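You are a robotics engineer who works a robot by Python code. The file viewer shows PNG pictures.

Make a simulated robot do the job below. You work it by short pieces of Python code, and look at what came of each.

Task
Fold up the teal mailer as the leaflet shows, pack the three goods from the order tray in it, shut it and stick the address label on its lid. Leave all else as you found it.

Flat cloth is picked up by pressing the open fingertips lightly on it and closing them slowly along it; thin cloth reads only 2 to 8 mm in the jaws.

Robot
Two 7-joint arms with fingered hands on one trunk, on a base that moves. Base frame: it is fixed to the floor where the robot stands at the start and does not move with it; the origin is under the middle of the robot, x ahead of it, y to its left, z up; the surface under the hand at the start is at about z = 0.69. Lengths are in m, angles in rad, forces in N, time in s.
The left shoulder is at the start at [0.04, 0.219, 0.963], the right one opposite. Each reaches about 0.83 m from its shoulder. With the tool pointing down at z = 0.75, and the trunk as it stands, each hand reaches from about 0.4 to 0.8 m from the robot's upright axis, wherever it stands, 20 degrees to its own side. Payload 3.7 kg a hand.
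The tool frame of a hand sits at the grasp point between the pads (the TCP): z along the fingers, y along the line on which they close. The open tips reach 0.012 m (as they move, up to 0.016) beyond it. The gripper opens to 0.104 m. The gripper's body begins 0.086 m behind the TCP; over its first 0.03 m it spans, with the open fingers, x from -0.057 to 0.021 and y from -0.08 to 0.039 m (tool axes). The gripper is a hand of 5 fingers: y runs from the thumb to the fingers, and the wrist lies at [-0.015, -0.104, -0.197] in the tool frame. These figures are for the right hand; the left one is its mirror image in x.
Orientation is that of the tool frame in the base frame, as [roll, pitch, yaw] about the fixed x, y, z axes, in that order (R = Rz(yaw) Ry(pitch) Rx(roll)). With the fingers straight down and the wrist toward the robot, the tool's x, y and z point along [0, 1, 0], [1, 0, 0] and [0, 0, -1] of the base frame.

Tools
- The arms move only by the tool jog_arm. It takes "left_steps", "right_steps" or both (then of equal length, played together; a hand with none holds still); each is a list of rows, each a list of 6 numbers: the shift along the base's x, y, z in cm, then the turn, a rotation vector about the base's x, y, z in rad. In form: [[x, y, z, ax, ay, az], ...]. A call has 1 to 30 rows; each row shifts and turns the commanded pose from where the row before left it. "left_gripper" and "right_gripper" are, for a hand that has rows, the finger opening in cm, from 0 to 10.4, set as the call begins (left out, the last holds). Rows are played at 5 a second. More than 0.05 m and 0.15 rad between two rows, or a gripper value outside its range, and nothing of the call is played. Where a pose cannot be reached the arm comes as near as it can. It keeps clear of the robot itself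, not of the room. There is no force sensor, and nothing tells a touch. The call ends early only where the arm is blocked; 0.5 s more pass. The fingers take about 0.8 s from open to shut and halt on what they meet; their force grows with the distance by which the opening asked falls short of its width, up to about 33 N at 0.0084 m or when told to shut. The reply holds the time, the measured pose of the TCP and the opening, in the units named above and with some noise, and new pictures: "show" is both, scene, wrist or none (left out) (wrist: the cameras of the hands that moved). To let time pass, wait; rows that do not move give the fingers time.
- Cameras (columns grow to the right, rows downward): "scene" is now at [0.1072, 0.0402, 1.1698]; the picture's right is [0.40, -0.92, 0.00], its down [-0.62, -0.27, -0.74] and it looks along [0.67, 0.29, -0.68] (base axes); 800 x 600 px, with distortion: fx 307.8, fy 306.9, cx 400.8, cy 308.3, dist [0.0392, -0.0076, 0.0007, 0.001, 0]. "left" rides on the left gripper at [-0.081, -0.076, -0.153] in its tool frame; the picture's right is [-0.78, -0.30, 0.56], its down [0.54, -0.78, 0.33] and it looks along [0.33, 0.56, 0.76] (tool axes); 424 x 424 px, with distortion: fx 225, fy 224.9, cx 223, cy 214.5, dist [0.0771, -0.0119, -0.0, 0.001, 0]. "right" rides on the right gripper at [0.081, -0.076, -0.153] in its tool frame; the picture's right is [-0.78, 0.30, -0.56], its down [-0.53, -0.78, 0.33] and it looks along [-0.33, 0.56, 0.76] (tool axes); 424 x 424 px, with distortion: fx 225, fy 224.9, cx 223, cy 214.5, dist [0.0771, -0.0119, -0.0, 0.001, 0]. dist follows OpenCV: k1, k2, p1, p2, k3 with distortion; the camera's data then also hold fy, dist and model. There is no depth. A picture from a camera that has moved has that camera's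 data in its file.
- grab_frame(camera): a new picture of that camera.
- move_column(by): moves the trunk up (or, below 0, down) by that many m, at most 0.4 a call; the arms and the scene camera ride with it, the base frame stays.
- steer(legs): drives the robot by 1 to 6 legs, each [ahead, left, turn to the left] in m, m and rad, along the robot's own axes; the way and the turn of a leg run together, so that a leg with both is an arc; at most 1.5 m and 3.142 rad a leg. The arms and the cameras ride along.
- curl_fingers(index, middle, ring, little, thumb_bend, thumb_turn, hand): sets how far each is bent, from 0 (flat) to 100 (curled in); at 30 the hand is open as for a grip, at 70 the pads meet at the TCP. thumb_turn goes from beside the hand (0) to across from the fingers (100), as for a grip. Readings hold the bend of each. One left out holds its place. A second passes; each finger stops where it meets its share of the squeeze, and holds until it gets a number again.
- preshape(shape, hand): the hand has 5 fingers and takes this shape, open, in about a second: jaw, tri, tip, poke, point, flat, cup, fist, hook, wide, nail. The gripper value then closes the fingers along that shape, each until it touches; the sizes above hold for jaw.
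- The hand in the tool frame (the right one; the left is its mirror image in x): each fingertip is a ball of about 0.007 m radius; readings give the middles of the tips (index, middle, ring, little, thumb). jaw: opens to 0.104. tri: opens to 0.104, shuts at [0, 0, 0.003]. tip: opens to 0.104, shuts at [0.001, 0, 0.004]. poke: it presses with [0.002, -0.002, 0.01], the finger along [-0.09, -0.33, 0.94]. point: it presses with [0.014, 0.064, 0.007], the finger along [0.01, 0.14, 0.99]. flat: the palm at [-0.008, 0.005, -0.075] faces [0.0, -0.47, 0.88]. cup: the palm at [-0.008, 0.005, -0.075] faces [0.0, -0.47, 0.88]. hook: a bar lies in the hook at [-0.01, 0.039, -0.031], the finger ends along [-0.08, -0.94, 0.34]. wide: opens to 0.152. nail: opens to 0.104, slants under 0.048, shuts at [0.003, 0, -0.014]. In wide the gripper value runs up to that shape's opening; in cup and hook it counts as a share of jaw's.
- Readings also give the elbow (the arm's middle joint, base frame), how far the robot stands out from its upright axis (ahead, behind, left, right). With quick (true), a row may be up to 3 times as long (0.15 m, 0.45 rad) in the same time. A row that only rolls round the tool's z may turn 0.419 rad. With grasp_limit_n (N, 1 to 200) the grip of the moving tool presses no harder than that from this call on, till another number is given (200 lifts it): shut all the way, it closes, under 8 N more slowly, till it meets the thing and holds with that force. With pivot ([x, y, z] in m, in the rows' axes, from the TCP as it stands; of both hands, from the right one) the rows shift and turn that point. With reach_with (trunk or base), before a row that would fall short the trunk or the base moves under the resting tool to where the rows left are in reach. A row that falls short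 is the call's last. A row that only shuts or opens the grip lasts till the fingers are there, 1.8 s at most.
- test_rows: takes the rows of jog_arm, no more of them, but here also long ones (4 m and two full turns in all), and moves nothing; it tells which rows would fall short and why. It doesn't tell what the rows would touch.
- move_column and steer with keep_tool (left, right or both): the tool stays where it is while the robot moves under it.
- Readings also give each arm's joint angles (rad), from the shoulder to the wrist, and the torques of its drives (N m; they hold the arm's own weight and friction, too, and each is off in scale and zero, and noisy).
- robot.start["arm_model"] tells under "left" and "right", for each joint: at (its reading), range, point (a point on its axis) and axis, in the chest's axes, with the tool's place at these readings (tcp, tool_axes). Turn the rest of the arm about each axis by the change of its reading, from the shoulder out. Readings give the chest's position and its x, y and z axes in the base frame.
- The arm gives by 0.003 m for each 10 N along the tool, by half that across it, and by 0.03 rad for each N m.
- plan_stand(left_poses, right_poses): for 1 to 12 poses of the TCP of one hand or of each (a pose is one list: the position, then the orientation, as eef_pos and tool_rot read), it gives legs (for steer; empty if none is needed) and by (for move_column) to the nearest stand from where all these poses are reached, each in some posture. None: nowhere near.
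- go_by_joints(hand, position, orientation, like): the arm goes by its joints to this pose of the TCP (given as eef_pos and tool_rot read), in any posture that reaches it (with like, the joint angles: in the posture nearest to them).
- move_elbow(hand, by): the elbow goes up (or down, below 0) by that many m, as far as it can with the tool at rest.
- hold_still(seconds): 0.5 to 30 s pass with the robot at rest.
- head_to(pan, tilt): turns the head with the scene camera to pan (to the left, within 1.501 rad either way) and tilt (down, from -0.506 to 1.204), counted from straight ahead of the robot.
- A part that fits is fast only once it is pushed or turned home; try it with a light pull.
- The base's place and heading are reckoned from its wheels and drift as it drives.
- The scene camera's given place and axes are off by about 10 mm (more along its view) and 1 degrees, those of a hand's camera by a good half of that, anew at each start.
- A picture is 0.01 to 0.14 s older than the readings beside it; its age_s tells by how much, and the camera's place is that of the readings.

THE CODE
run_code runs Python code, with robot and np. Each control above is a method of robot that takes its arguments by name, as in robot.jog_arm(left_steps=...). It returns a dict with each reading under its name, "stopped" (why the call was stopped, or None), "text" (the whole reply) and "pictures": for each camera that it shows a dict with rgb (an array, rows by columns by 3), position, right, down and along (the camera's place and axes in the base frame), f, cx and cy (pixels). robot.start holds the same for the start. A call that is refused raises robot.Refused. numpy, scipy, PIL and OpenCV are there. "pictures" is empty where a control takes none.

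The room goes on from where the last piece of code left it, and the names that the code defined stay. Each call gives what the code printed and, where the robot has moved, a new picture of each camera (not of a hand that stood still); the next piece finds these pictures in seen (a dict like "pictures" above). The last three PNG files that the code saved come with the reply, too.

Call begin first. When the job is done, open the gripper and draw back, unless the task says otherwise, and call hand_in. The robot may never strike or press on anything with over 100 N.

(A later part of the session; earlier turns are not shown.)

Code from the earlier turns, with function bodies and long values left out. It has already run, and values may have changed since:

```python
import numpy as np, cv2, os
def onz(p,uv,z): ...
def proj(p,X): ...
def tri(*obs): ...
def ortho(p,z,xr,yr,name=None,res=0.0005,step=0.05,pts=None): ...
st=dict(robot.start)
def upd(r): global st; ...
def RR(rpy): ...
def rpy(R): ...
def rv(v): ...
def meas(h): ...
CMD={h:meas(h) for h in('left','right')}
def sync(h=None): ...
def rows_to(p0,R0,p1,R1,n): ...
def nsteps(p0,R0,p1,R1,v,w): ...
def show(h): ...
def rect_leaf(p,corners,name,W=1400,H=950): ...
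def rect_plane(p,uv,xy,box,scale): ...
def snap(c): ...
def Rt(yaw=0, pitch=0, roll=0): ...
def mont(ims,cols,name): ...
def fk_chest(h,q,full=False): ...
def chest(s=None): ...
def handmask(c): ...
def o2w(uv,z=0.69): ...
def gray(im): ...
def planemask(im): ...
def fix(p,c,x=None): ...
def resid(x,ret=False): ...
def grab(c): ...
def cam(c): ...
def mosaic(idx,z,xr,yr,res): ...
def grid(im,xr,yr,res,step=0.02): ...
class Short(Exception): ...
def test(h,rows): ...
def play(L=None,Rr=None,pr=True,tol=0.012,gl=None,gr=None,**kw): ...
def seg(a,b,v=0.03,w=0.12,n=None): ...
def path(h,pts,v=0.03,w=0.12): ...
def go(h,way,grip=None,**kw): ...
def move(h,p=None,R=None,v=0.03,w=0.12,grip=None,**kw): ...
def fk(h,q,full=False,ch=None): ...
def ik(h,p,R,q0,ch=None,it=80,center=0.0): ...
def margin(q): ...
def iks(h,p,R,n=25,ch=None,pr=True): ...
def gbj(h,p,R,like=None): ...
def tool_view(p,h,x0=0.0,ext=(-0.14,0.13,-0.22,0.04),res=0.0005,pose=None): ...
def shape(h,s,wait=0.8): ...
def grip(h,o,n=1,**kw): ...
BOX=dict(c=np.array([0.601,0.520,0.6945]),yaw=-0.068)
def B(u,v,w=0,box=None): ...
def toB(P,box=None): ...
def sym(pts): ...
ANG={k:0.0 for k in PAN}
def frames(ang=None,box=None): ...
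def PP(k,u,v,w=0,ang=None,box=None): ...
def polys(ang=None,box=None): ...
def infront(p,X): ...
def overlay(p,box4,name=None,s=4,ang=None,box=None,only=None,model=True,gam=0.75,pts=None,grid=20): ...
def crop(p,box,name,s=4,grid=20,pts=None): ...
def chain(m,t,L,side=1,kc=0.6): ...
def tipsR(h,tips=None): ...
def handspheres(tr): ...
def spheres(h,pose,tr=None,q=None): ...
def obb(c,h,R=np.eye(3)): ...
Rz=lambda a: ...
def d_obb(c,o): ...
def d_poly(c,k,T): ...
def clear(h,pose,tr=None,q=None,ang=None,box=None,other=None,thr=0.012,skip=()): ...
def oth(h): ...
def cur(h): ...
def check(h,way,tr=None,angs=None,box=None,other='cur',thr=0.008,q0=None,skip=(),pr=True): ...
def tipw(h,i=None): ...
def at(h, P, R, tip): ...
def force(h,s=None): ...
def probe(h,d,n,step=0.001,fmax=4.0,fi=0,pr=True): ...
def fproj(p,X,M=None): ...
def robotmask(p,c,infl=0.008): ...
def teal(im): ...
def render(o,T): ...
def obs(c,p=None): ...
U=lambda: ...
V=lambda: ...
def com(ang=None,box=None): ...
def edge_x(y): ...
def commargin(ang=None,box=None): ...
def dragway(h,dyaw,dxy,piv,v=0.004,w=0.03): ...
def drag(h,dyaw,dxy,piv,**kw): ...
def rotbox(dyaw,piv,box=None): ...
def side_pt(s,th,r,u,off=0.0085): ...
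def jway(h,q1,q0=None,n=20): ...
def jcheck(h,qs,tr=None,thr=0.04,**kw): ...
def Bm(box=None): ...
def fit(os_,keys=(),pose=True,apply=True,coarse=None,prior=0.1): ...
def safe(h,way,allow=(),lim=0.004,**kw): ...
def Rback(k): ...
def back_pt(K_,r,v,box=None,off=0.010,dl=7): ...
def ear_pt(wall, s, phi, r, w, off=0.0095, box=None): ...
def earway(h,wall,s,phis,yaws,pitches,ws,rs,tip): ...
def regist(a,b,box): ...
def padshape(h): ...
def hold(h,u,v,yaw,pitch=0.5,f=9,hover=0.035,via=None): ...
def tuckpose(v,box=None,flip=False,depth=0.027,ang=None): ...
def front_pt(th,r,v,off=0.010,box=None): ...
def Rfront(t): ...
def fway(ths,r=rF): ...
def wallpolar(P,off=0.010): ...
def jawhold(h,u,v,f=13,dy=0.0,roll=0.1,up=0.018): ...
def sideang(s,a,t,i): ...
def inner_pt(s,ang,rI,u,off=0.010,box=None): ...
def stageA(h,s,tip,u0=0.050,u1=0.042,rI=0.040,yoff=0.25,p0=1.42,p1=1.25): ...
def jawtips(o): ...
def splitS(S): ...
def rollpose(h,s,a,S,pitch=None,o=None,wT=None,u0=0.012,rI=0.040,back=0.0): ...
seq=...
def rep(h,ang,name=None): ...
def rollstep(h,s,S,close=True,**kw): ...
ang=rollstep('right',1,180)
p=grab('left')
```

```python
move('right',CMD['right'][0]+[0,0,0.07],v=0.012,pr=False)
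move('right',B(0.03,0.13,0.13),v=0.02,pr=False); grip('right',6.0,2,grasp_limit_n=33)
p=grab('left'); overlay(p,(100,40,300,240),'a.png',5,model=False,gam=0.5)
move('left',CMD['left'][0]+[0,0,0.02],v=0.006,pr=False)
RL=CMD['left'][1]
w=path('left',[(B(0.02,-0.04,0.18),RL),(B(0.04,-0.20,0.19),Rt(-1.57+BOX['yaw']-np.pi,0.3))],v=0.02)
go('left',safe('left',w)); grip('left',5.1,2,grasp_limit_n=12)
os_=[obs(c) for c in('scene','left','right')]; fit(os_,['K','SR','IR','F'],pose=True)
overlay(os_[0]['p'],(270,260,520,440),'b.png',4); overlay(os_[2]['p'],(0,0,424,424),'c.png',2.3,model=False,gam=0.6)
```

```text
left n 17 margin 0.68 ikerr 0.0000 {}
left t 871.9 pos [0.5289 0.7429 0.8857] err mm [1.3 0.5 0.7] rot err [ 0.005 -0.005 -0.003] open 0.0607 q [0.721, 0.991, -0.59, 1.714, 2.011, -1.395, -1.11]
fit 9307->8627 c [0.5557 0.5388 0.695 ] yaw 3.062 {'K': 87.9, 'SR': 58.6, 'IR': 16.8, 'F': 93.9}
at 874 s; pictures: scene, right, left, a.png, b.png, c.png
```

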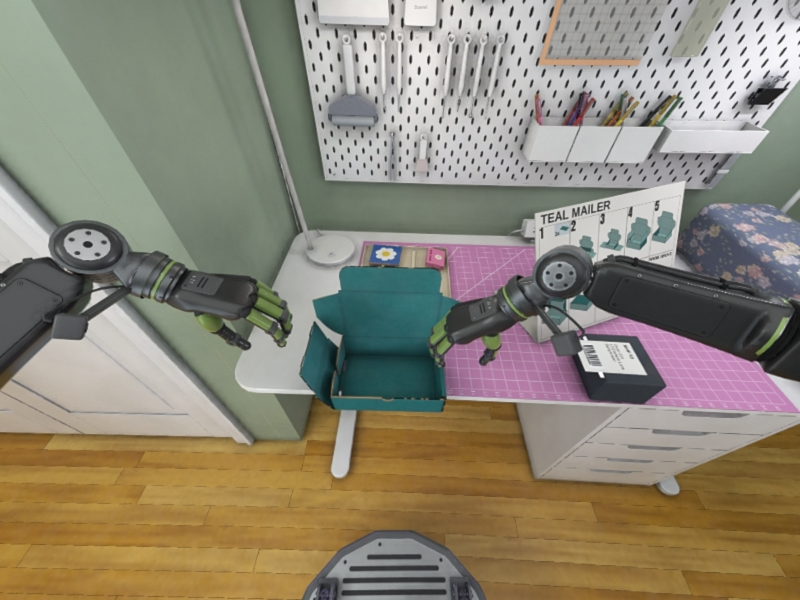

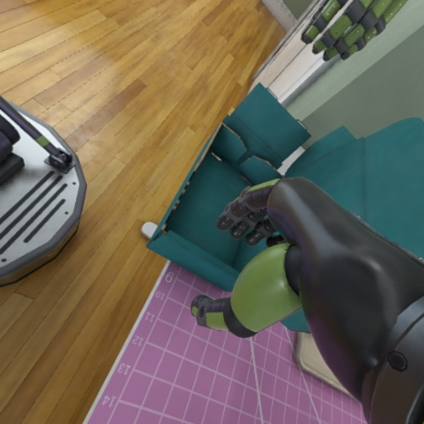

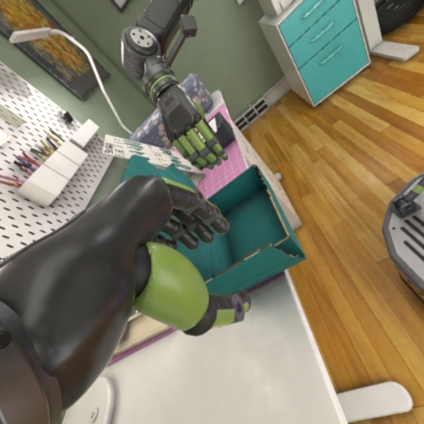

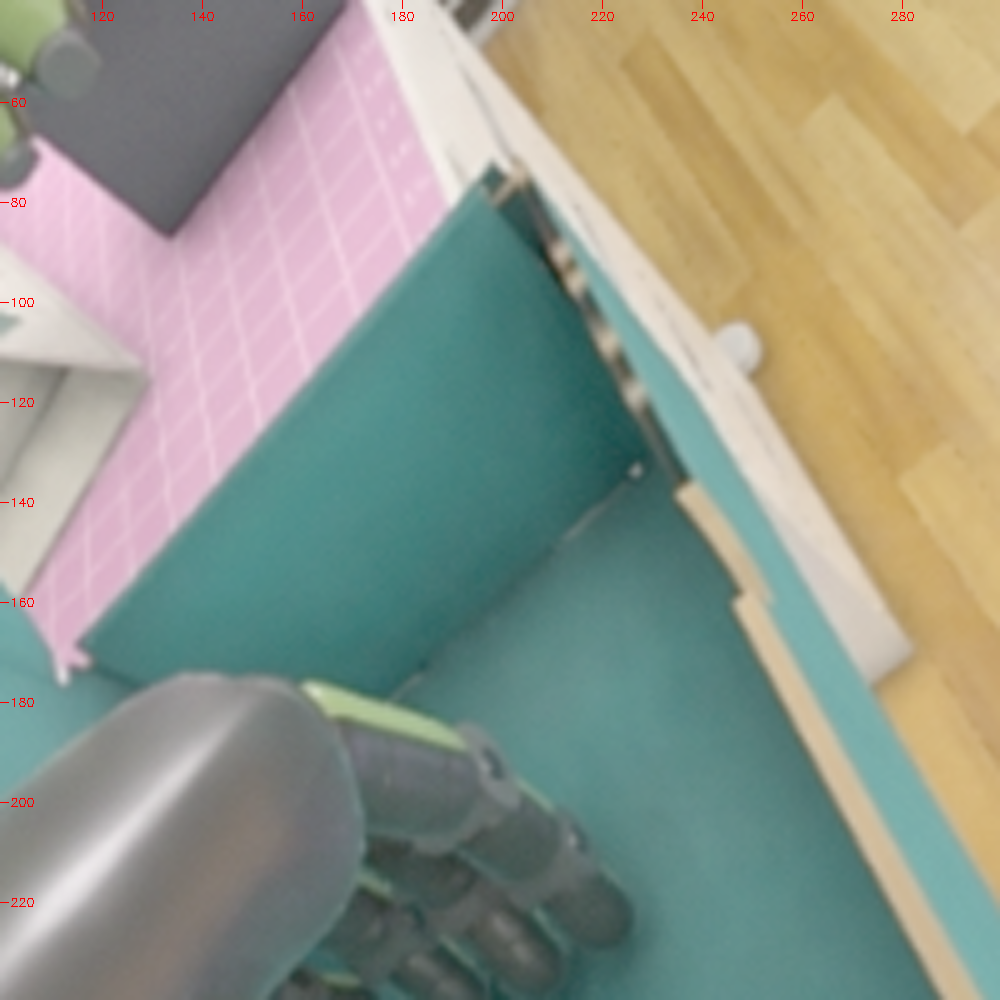

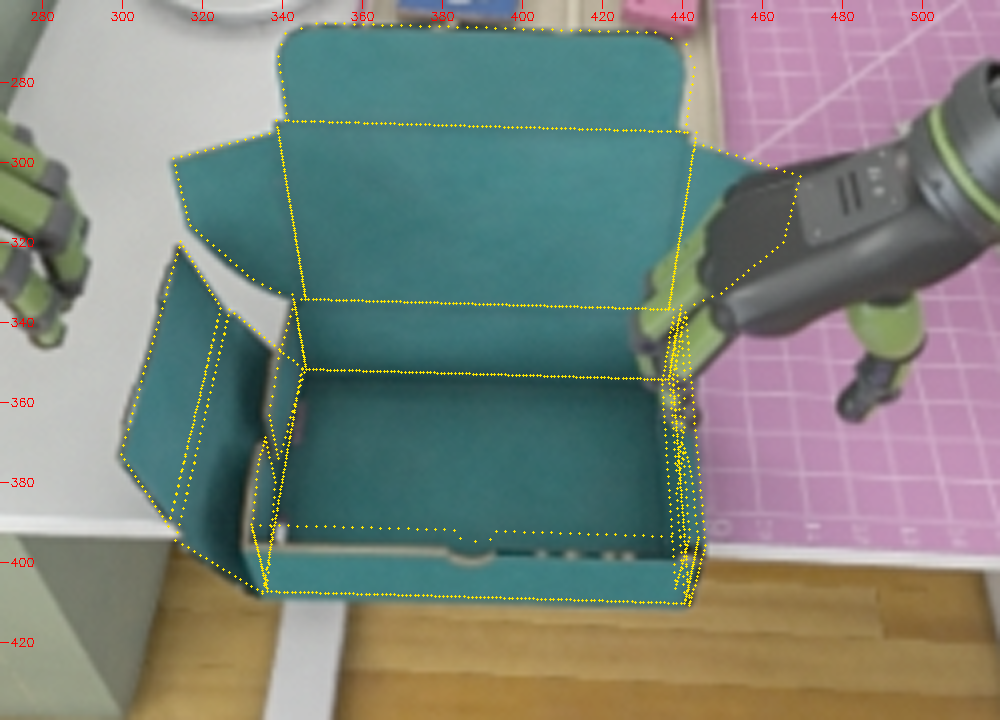

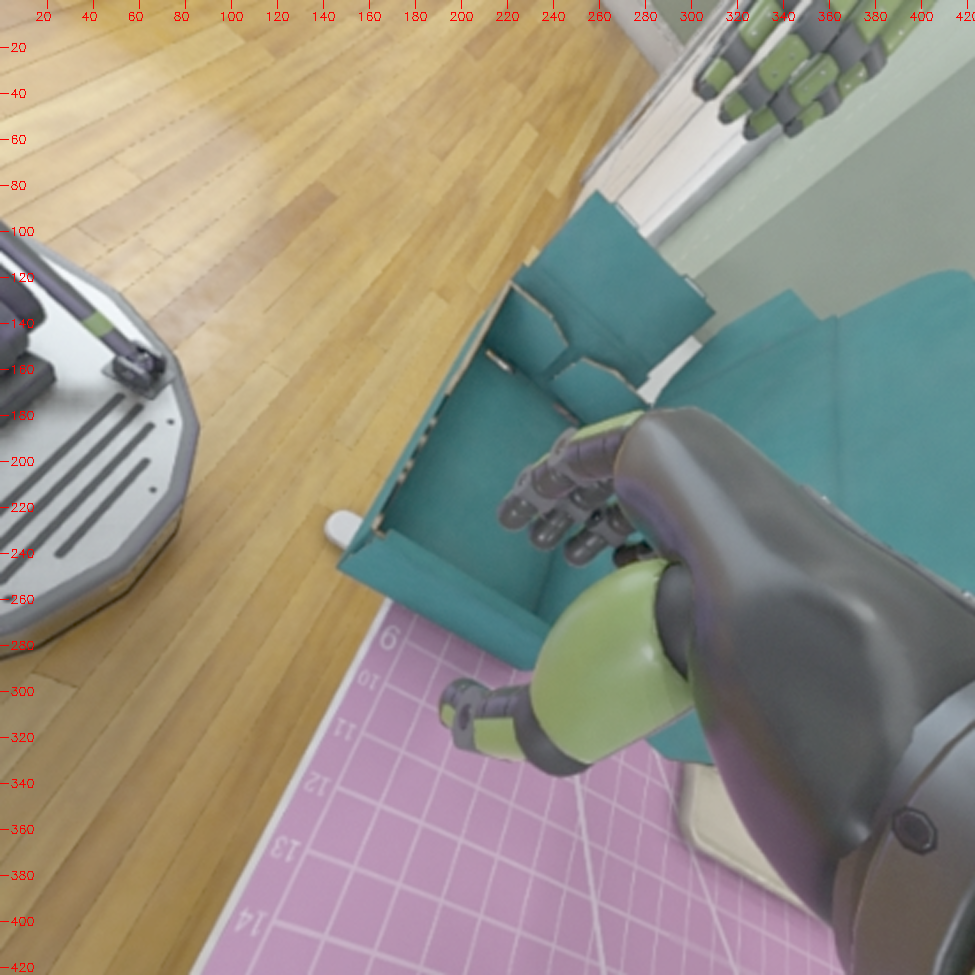

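```python
BOX.update(c=np.array([0.5530,0.5398,0.695]),yaw=3.068); ANG.update(F=86,SR=60,TR=6,IR=13)
RH=Rt(1.57+BOX['yaw']-np.pi,0,-0.06)
go('right',safe('right',path('right',[(B(0.02,0.04,0.12),RH),(B(0.005,0.04,0.04),RH)],v=0.02)),pr=False)
jawhold('right',0.003,0.04,roll=0.06)
B1=[rollpose('left',-1,a,S,pitch=0.55,o=0.051,back=b) for a,S,b in seq]
app=path('left',[(B1[0][0][0]+[-0.0,0.03,0.05],B1[0][0][1]),B1[0][0]],v=0.02)
res,q=check('left',app+[b[0] for b in B1],jawtips(0.051),[{}]*len(app)+[b[3] for b in B1],thr=0.012); print(np.round(q,2),len(app))
go('left',safe('left',app,pr=False))
go('left',[b[0] for b in B1[1:12]],pr=False); rep('left',B1[11][3],'a.png')
go('left',[b[0] for b in B1[12:]],pr=False); rep('left',B1[-1][3],'b.png')
```

```text
right n 10 margin 0.69 ikerr 0.0000 {}
right n 4 margin 0.91 ikerr 0.0000 {'idxT~base': (1, 3), 'midT~base': (2, 3), 'thbT~base': (2, 3), 'idxT~desk': (6, 3), 'thb~TL': (6, 3), 'thb~IL': (6, 3), 'midT~desk': (7, 3), 'thbT~desk': (7, 3), 'ringT~base': (8, 3)}
hold [  1.3   0.3 -13.8] [[7.4, -0.3, 8.1], [-8.8, 1.0, 8.5], [1.6, 76.5, 8.5]]
left n 23 margin 0.49 ikerr 0.0000 {'mid~IR': (-4, 9), 'midT~IR': (-4, 9), 'thbT~eFR': (-1, 22), 'ring~IR': (-1, 9), 'idx~IR': (-1, 9), 'ringT~IR': (0, 9), 'idxT~IR': (0, 9), 'thbT~SR': (2, 22), 'litT~IR': (7, 9), 'thbT~TR': (10, 20), 'thbT~eKR': (12, 22), 'lit~IR': (12, 9)}
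[ 0.49  0.55 -0.5   1.39  1.85 -1.32 -1.4 ] 7
left t 886.6 pos [0.5565 0.7511 0.7757] err mm [ 0.3  4.  -1. ] rot err [ 0.005 -0.002 -0.002] open 0.0506 q [0.572, 0.796, -0.574, 1.257, 2.122, -1.438, -1.587]
tips [[16.8, -77.4, 99.7], [0.4, -77.0, 100.9], [-16.1, -78.2, 103.7], [10.3, -132.6, 67.2]] open 0.0509 bend [51.0, 51.0, 50.0, 50.0, 51.0, 100.0]
tips [[19.1, -61.0, 78.1], [2.4, -61.0, 79.4], [-13.9, -63.4, 82.2], [12.3, -118.8, 45.0]] open 0.0511 bend [50.0, 50.0, 50.0, 50.0, 50.0, 100.0]
at 891 s; pictures: scene, right, left, a.png, b.png
```

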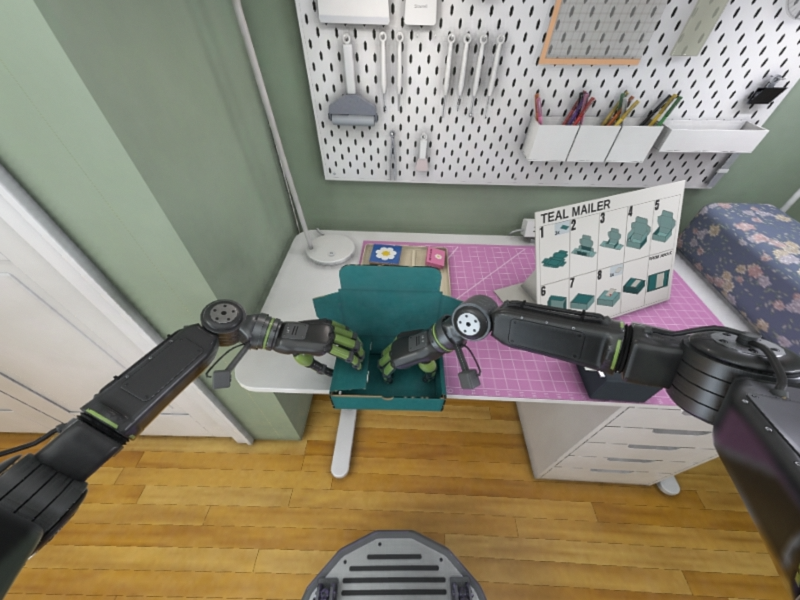

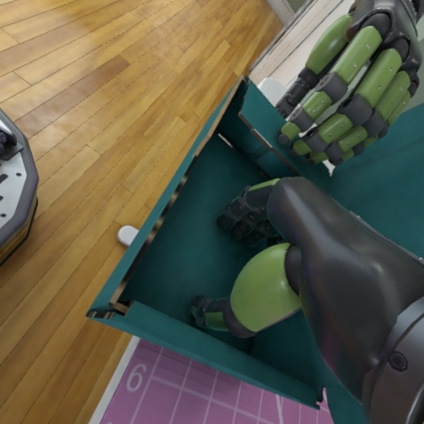

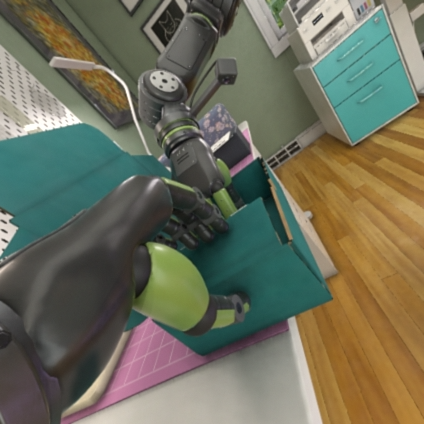

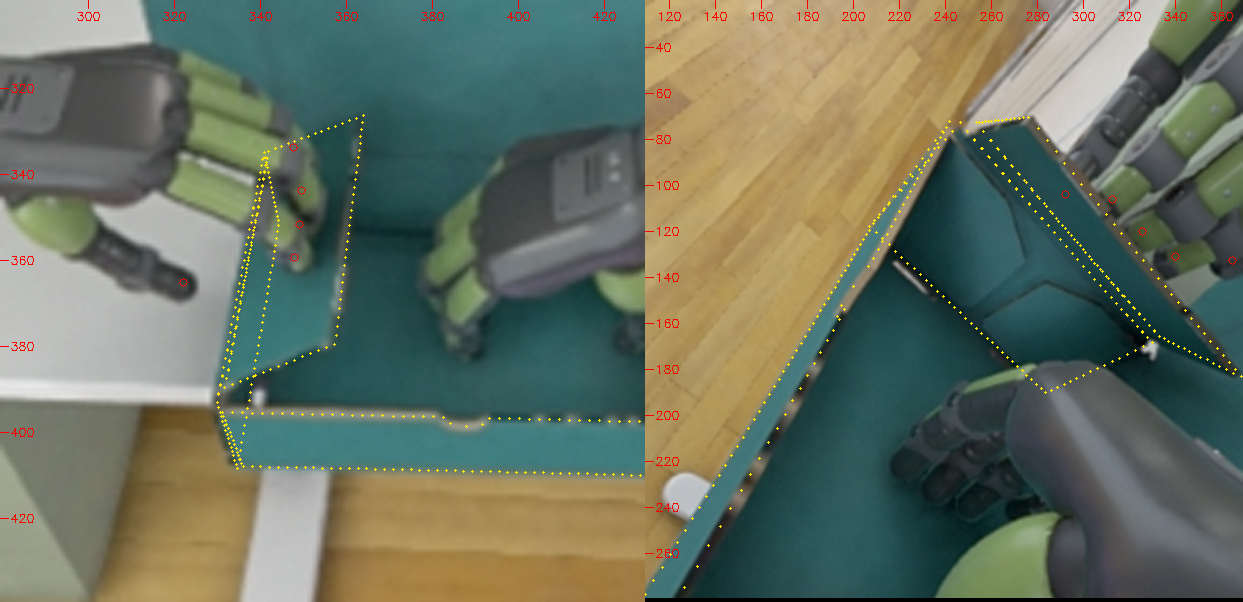

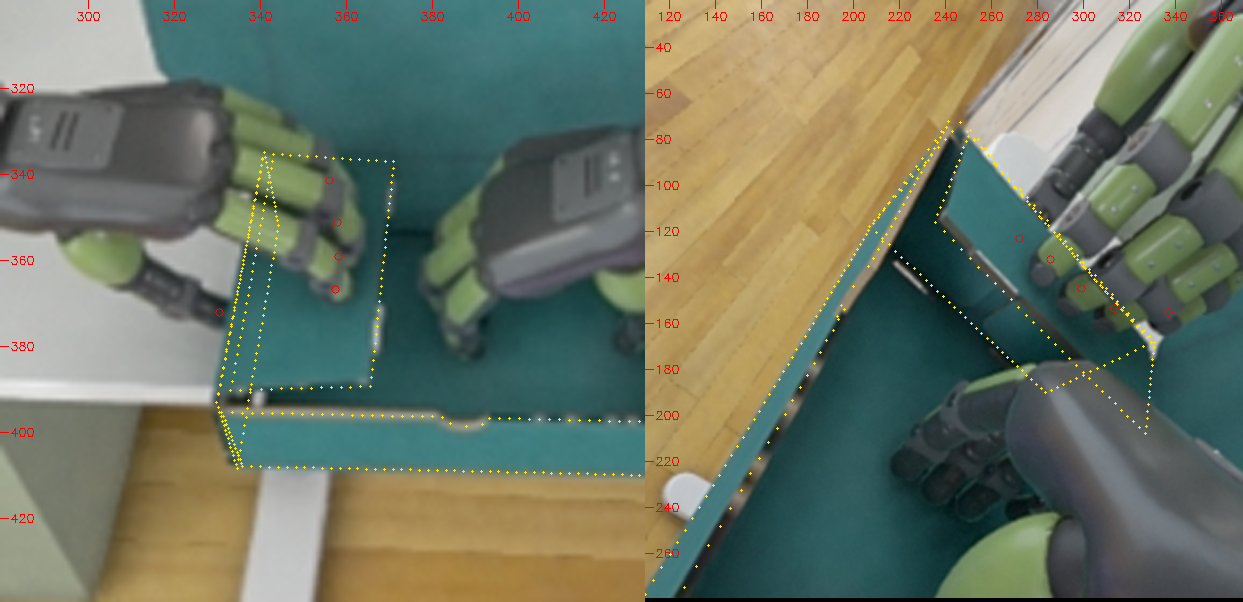

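```python
BOX['c']=BOX['c']+[0,0.001,0]
ang=rollstep('left',-1,100,False); ang=rollstep('left',-1,110,False); rep('left',ang)
ang=rollstep('left',-1,120); rep('left',ang,'a.png')
for S in(130,140,150,160,170): ang=rollstep('left',-1,S); rep('left',ang)
rep('left',ang,'b.png')
```

```text
tips [[19.2, -59.8, 62.6], [1.4, -59.1, 64.7], [-14.5, -60.5, 67.3], [11.8, -121.2, 39.6]] open 0.0511 bend [50.0, 50.0, 50.0, 50.0, 50.0, 100.0]
tips [[18.0, -60.3, 52.3], [0.7, -60.2, 52.8], [-15.3, -62.8, 56.6], [11.7, -117.4, 36.4]] open 0.045 bend [53.0, 52.0, 53.0, 53.0, 53.0, 100.0]
tips [[17.5, -63.6, 47.0], [0.6, -62.1, 46.0], [-16.1, -67.2, 49.3], [11.5, -116.7, 33.0]] open 0.0424 bend [55.0, 54.0, 57.0, 57.0, 54.0, 100.0]
tips [[18.4, -67.3, 39.2], [0.2, -66.4, 39.4], [-16.3, -70.9, 42.8], [11.7, -116.4, 32.2]] open 0.0374 bend [56.0, 56.0, 59.0, 59.0, 55.0, 100.0]
tips [[18.1, -73.8, 35.2], [1.4, -72.5, 35.1], [-15.1, -75.3, 38.4], [11.8, -114.4, 31.4]] open 0.0309 bend [60.0, 59.0, 61.0, 62.0, 58.0, 100.0]
tips [[17.5, -79.8, 29.9], [0.8, -80.5, 30.7], [-16.7, -79.5, 33.8], [11.5, -117.1, 28.3]] open 0.0271 bend [62.0, 61.0, 62.0, 63.0, 60.0, 100.0]
tips [[18.1, -83.8, 25.0], [2.4, -82.4, 27.0], [-14.6, -83.7, 30.7], [12.4, -115.9, 25.9]] open 0.0215 bend [62.0, 62.0, 63.0, 65.0, 62.0, 100.0]
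tips [[18.1, -83.8, 25.0], [2.4, -82.4, 27.0], [-14.6, -83.7, 30.7], [12.4, -115.9, 25.9]] open 0.0215 bend [62.0, 62.0, 63.0, 65.0, 62.0, 100.0]
at 904 s; pictures: scene, left, a.png, b.png
```

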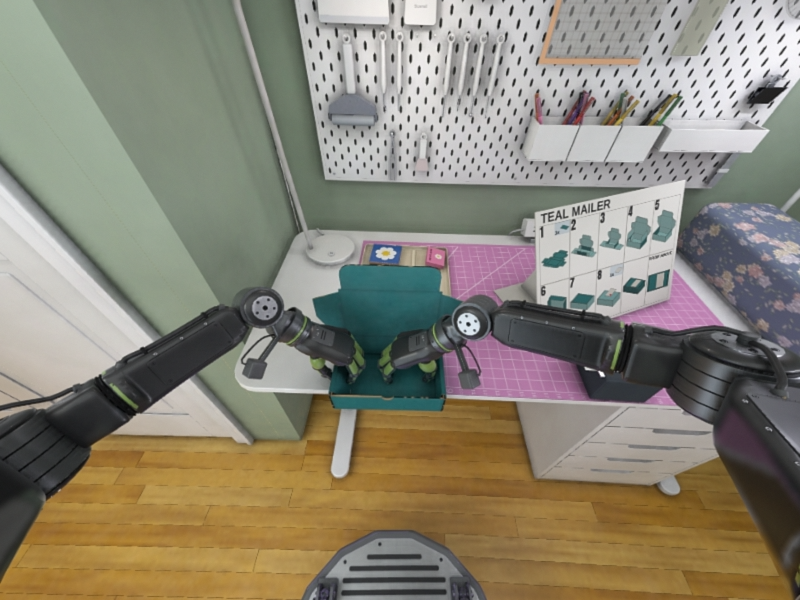

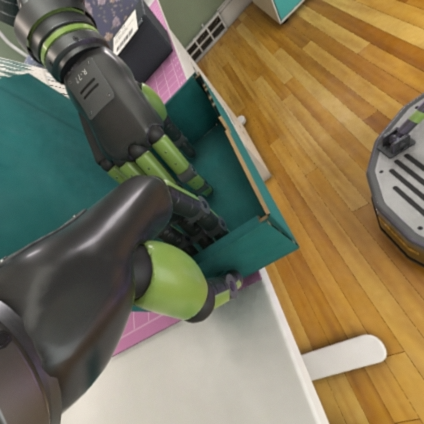

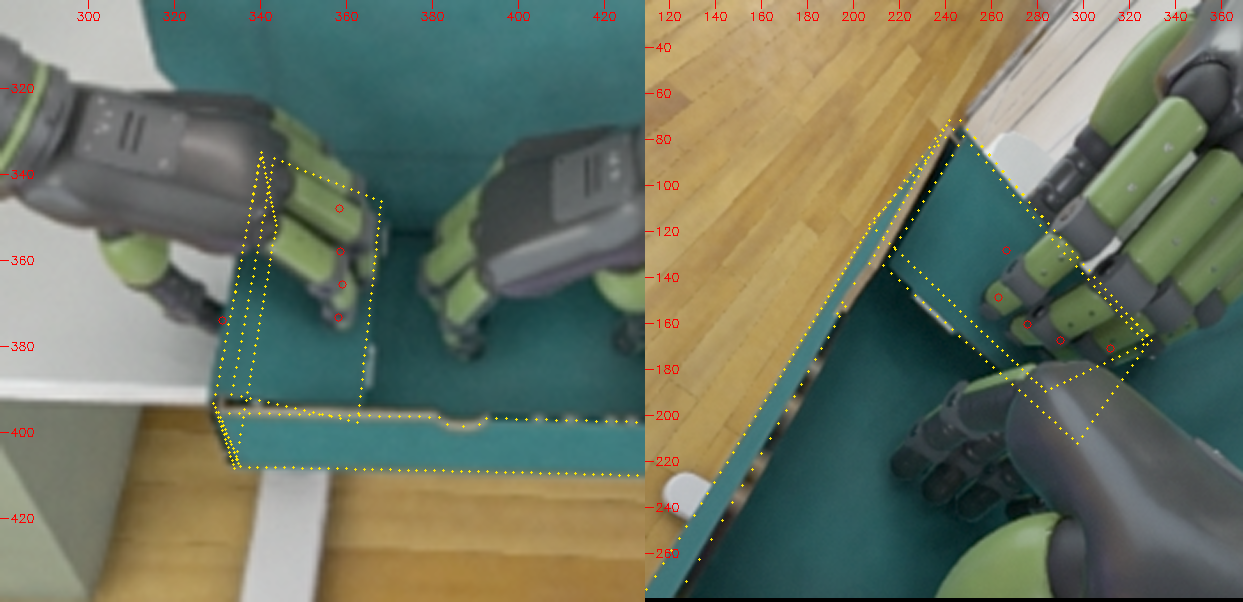

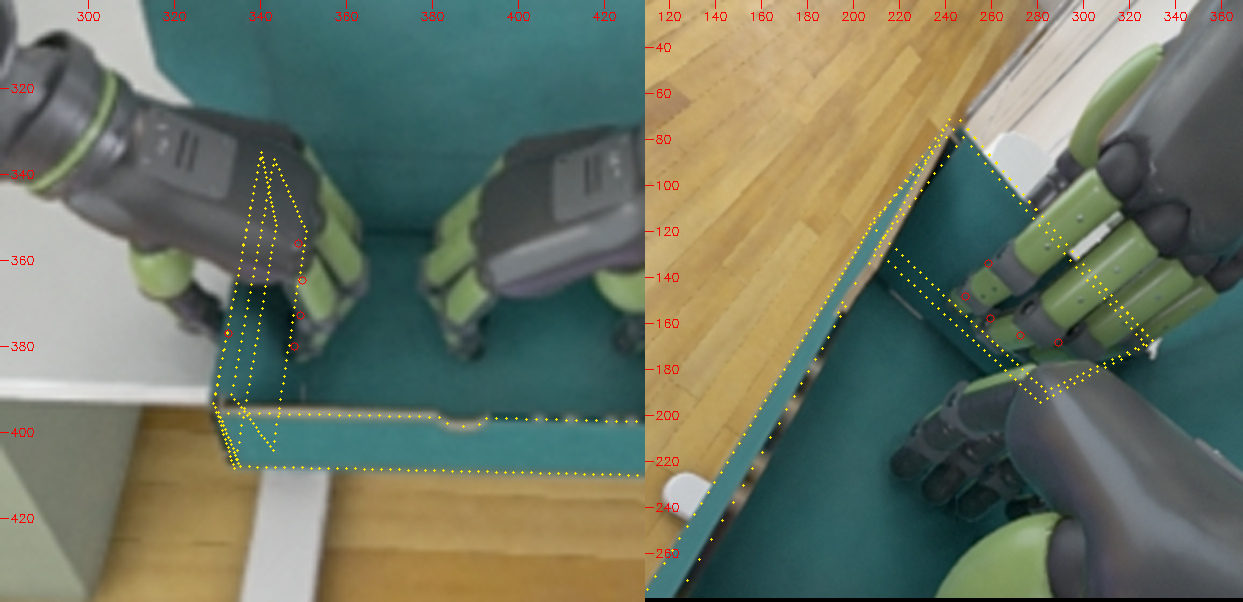

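```python
ang=rollstep('left',-1,180); rep('left',ang)
grip('left',0,5,grasp_limit_n=21); rep('left',ang)
grip('left',0,5,grasp_limit_n=27); rep('left',ang)
for k in range(3):
    upd(robot.hold_still(seconds=1.2)); rep('left',ang)
    if st['left_opening']<0.011: break
p=grab('right'); overlay(p,(170,50,290,190),'a.png',7,model=False,gam=0.5)
if st['left_opening']<0.011:
    grip('left',0,2,grasp_limit_n=8); move('left',CMD['left'][0]+[0,0,-0.0015],pr=False)
    grip('left',2.0,3); upd(robot.hold_still(seconds=0.6)); grip('left',4.0,3); upd(robot.hold_still(seconds=1.0))
    p=grab('right'); overlay(p,(170,50,290,190),'b.png',7,model=False,gam=0.5)
```

```text
tips [[17.4, -84.9, 25.3], [0.7, -82.8, 26.1], [-15.1, -84.5, 29.3], [11.8, -116.1, 26.6]] open 0.0215 bend [63.0, 62.0, 63.0, 66.0, 63.0, 100.0]
tips [[17.6, -84.8, 24.7], [1.6, -84.5, 25.6], [-16.9, -85.9, 28.4], [12.0, -117.3, 26.9]] open 0.0185 bend [63.0, 63.0, 63.0, 66.0, 63.0, 100.0]
tips [[19.7, -88.1, 24.8], [1.0, -87.5, 24.4], [-15.9, -87.0, 29.1], [13.3, -115.2, 25.5]] open 0.0162 bend [66.0, 66.0, 65.0, 67.0, 63.0, 100.0]
tips [[19.5, -96.7, 24.2], [1.2, -95.9, 24.9], [-15.0, -93.7, 27.2], [13.8, -115.0, 26.0]] open 0.0133 bend [70.0, 69.0, 68.0, 67.0, 65.0, 100.0]
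tips [[15.3, -95.9, 24.7], [1.9, -96.0, 23.5], [-15.8, -95.4, 27.2], [12.5, -114.8, 25.5]] open 0.0115 bend [70.0, 69.0, 68.0, 70.0, 66.0, 100.0]
tips [[15.3, -95.9, 24.7], [1.9, -96.0, 23.5], [-15.8, -95.4, 27.2], [12.5, -114.8, 25.5]] open 0.0115 bend [70.0, 69.0, 68.0, 70.0, 66.0, 100.0]
at 911 s; pictures: scene, left, a.png
```

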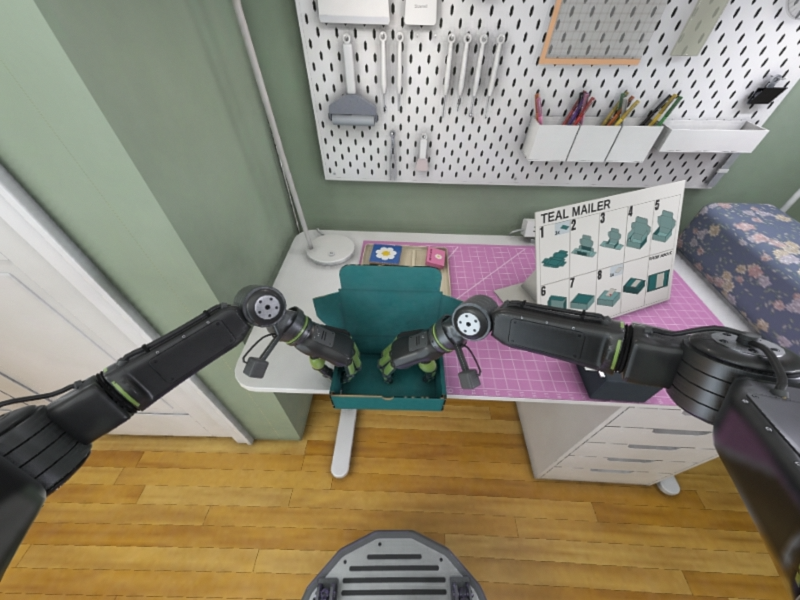

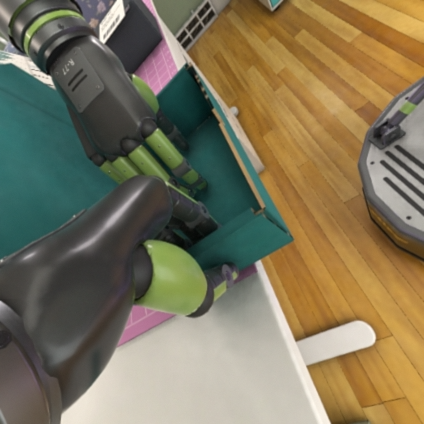

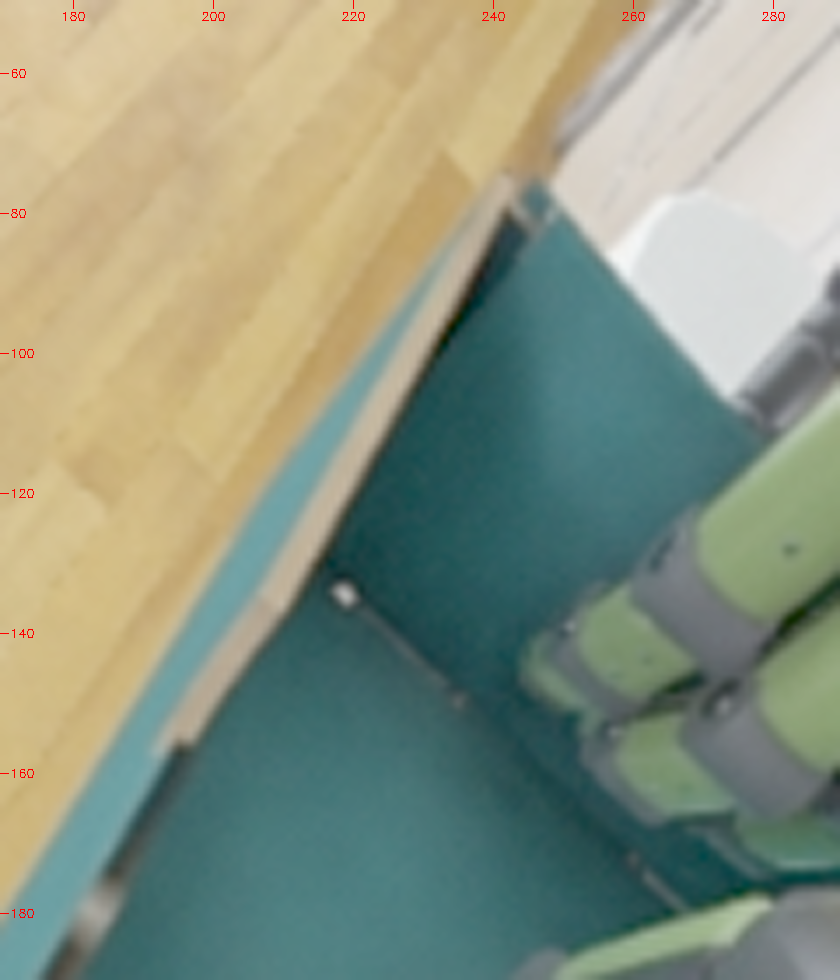

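```python
grip('left',0,2,grasp_limit_n=8); move('left',CMD['left'][0]+[0,0,-0.0015],pr=False)
grip('left',2.0,3); upd(robot.hold_still(seconds=0.6)); grip('left',4.0,3); upd(robot.hold_still(seconds=1.0))
ANG.update(SR=90,TR=90,IR=90,eFR=90,eKR=90)
p=grab('right'); overlay(p,(170,50,290,190),'a.png',7,model=False,gam=0.5)
move('left',CMD['left'][0]+[0,0,0.07],v=0.012,pr=False)
move('left',B(0.04,-0.16,0.16),v=0.02,pr=False)
p=grab('right'); overlay(p,(150,40,350,240),'b.png',5,model=False,gam=0.5)
```

```text
at 920 s; pictures: scene, left, a.png, b.png
```

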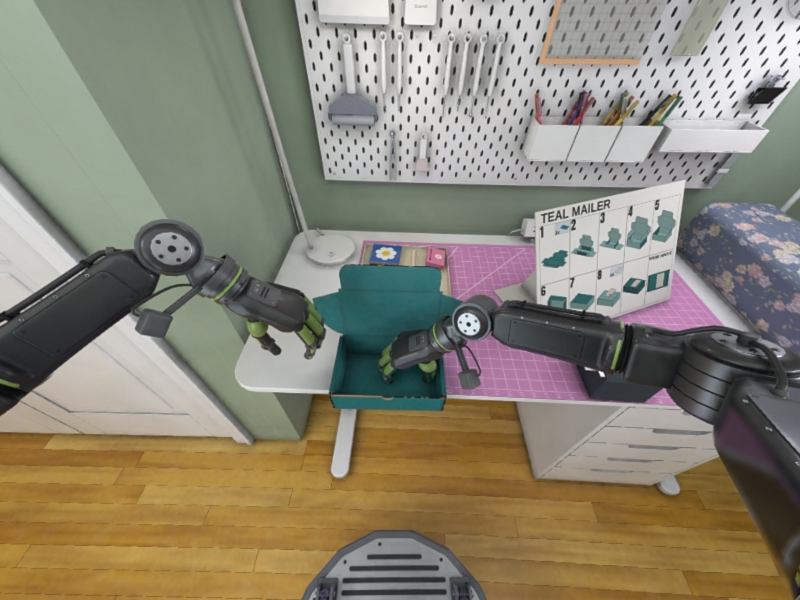

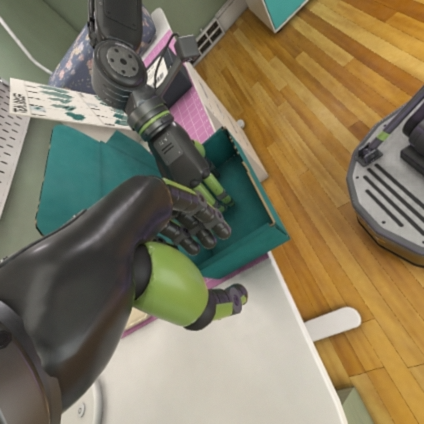

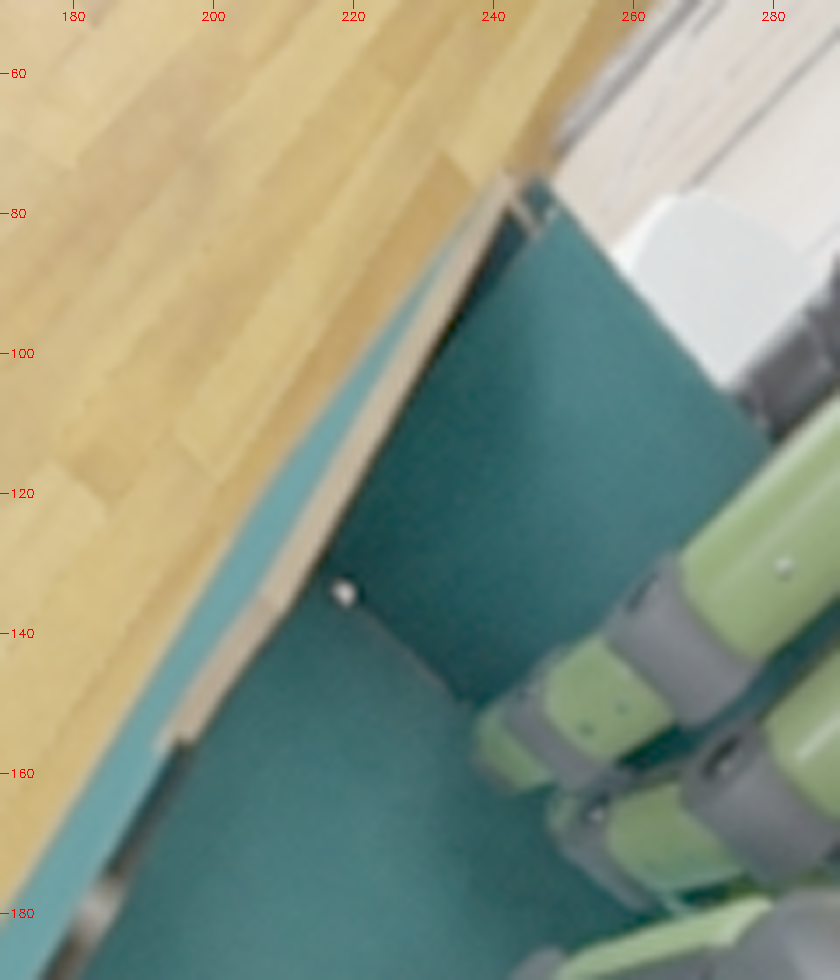

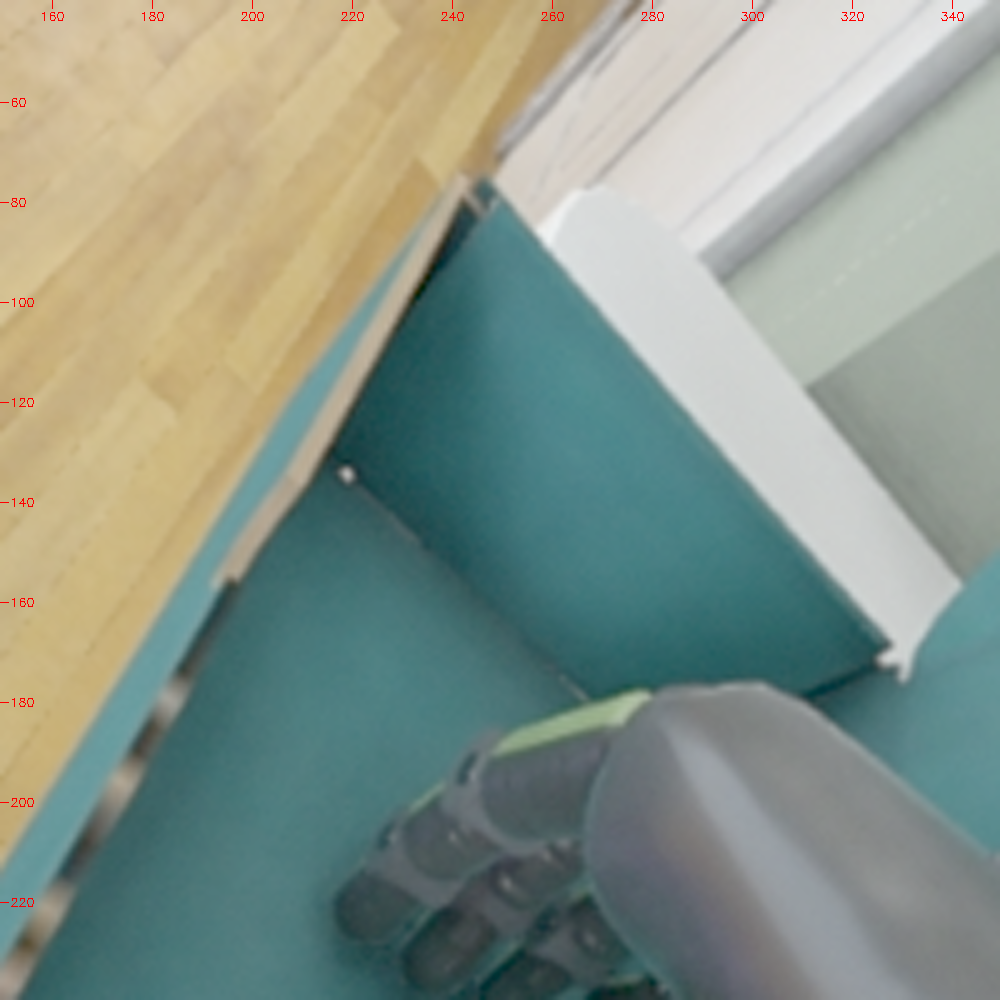

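```python
move('right',CMD['right'][0]+[0,0,0.02],v=0.006,pr=False)
RH=CMD['right'][1]
w=path('right',[(B(0.02,0.04,0.12),RH),(B(0.05,0.20,0.20),Rt(1.0)),(np.array([0.62,0.27,1.02]),Rt(0.4)),(np.array([0.74,0.33,1.0]),Rt(0.15))],v=0.025)
res,q=check('right',w,thr=0.04); print(np.round(q,2))
go('right',safe('right',w,pr=False))
upd(robot.hold_still(seconds=0.6))
G1=grab('right'); overlay(G1,(0,0,424,424),'a.png',2.4,model=False,gam=0.9)
S1=grab('scene'); overlay(S1,(250,200,600,600),'b.png',2.5,model=False,gam=0.9)
```

```text
right n 26 margin 0.37 ikerr 0.0000 {'thb~IL': (7, 0), 'thb~TL': (7, 0), 'thbT~IL': (9, 0), 'thbT~TL': (9, 0), 'thb~SL': (14, 0), 'thb~eFL': (15, 0), 'thbT~SL': (16, 0), 'thbT~eFL': (16, 0), 'thbT~eKL': (20, 0), 'thb~eKL': (22, 0), 'litT~K': (25, 0), 'litT~lid': (26, 0), 'lit~lid': (28, 0), 'palm~lid': (28, 0), 'lit~K': (29, 0), 'idxT~base': (33, 0), 'palm~dL': (34, 0), 'midT~base': (34, 0), 'thbT~base': (35, 0), 'palm~tuck': (37, 1), 'idxT~desk': (38, 0), 'midT~desk': (39, 0), 'thbT~desk': (39, 0), 'ringT~base': (40, 0)}
[ 1.61  0.57 -1.31  1.22  1.23 -1.26  0.45]
right t 927.4 pos [0.7413 0.3295 0.9973] err mm [ 1.3 -0.5 -2.7] rot err [ 0.004  0.009 -0.004] open 0.0597 q [1.714, 0.588, -1.499, 1.21, 1.356, -1.173, 0.468]
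at 928 s; pictures: scene, right, a.png, b.png
```

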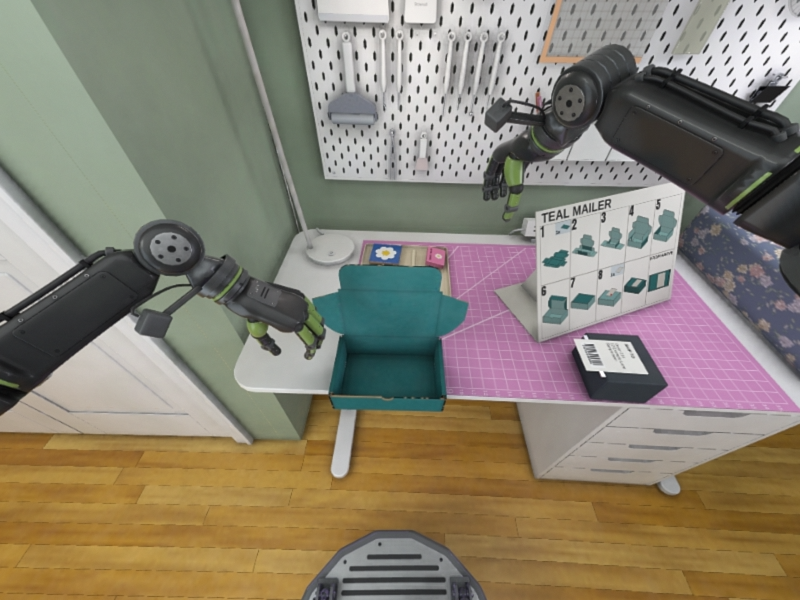

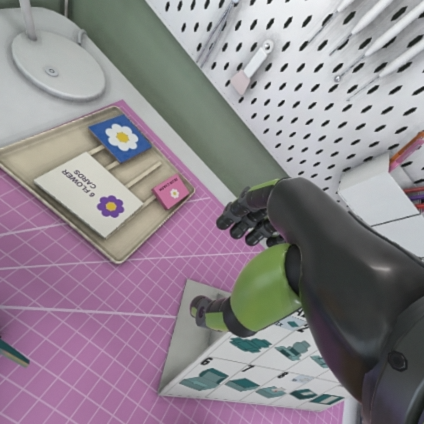

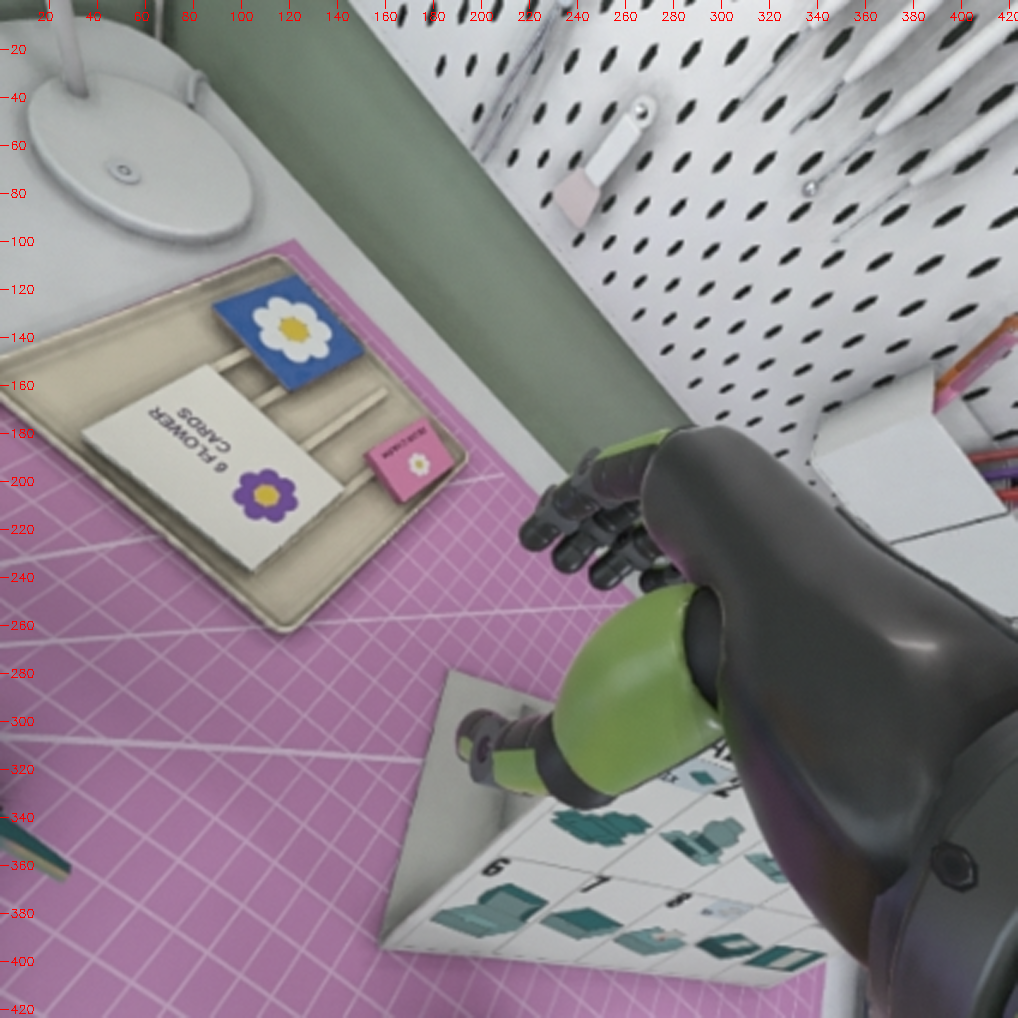

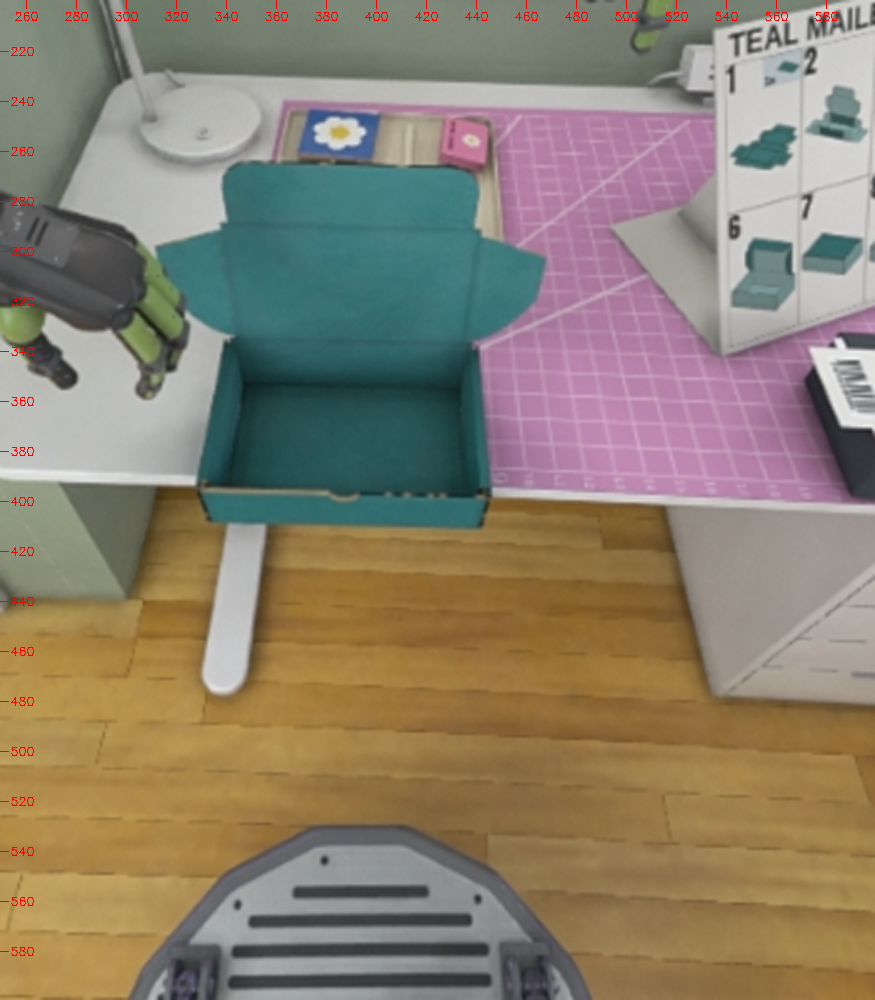

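```python
w=path('right',[(np.array([0.76,0.35,0.84]),Rt(0.55,0.15))],v=0.025)
res,q=check('right',w,thr=0.05); print(np.round(q,2))
go('right',safe('right',w,pr=False,lim=0.015)); upd(robot.hold_still(seconds=0.6)); G2=grab('right')
w=path('left',[(np.array([0.56,0.76,0.98]),Rt(-0.9,0.1)),(np.array([0.76,0.72,0.98]),Rt(-0.7,0.1)),(np.array([0.79,0.69,0.93]),Rt(-0.7,0.15))],v=0.025)
res,q=check('left',w,thr=0.05); print(np.round(q,2))
go('left',safe('left',w,pr=False,lim=0.015)); upd(robot.hold_still(seconds=0.6)); G3=grab('left')
overlay(G2,(0,0,300,300),'a.png',3.4,model=False,gam=0.9); overlay(G3,(124,0,424,300),'b.png',3.4,model=False,gam=0.9)
```

```text
right n 7 margin 0.90 ikerr 0.0000 {}
[ 1.3   0.58 -1.34  1.12  1.42 -0.75 -0.13]
right t 929.9 pos [0.7605 0.3481 0.8383] err mm [ 0.5 -1.9 -1.7] rot err [-0.006  0.005 -0.004] open 0.0597 q [1.356, 0.595, -1.45, 1.112, 1.499, -0.707, -0.129]
left n 19 margin 0.52 ikerr 0.0000 {'wrist~wall': (9, 15), 'fore~wall': (20, 15), 'flange~wall': (28, 15)}
[ 1.32  0.52 -0.99  1.03  1.35 -1.06 -0.28]
left t 935.3 pos [0.7908 0.6897 0.9304] err mm [ 0.8 -0.3  0.4] rot err [ 0.002 -0.001  0.002] open 0.0376 q [1.278, 0.489, -0.878, 1.049, 1.255, -1.117, -0.279]
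at 936 s; pictures: scene, right, left, a.png, b.png
```

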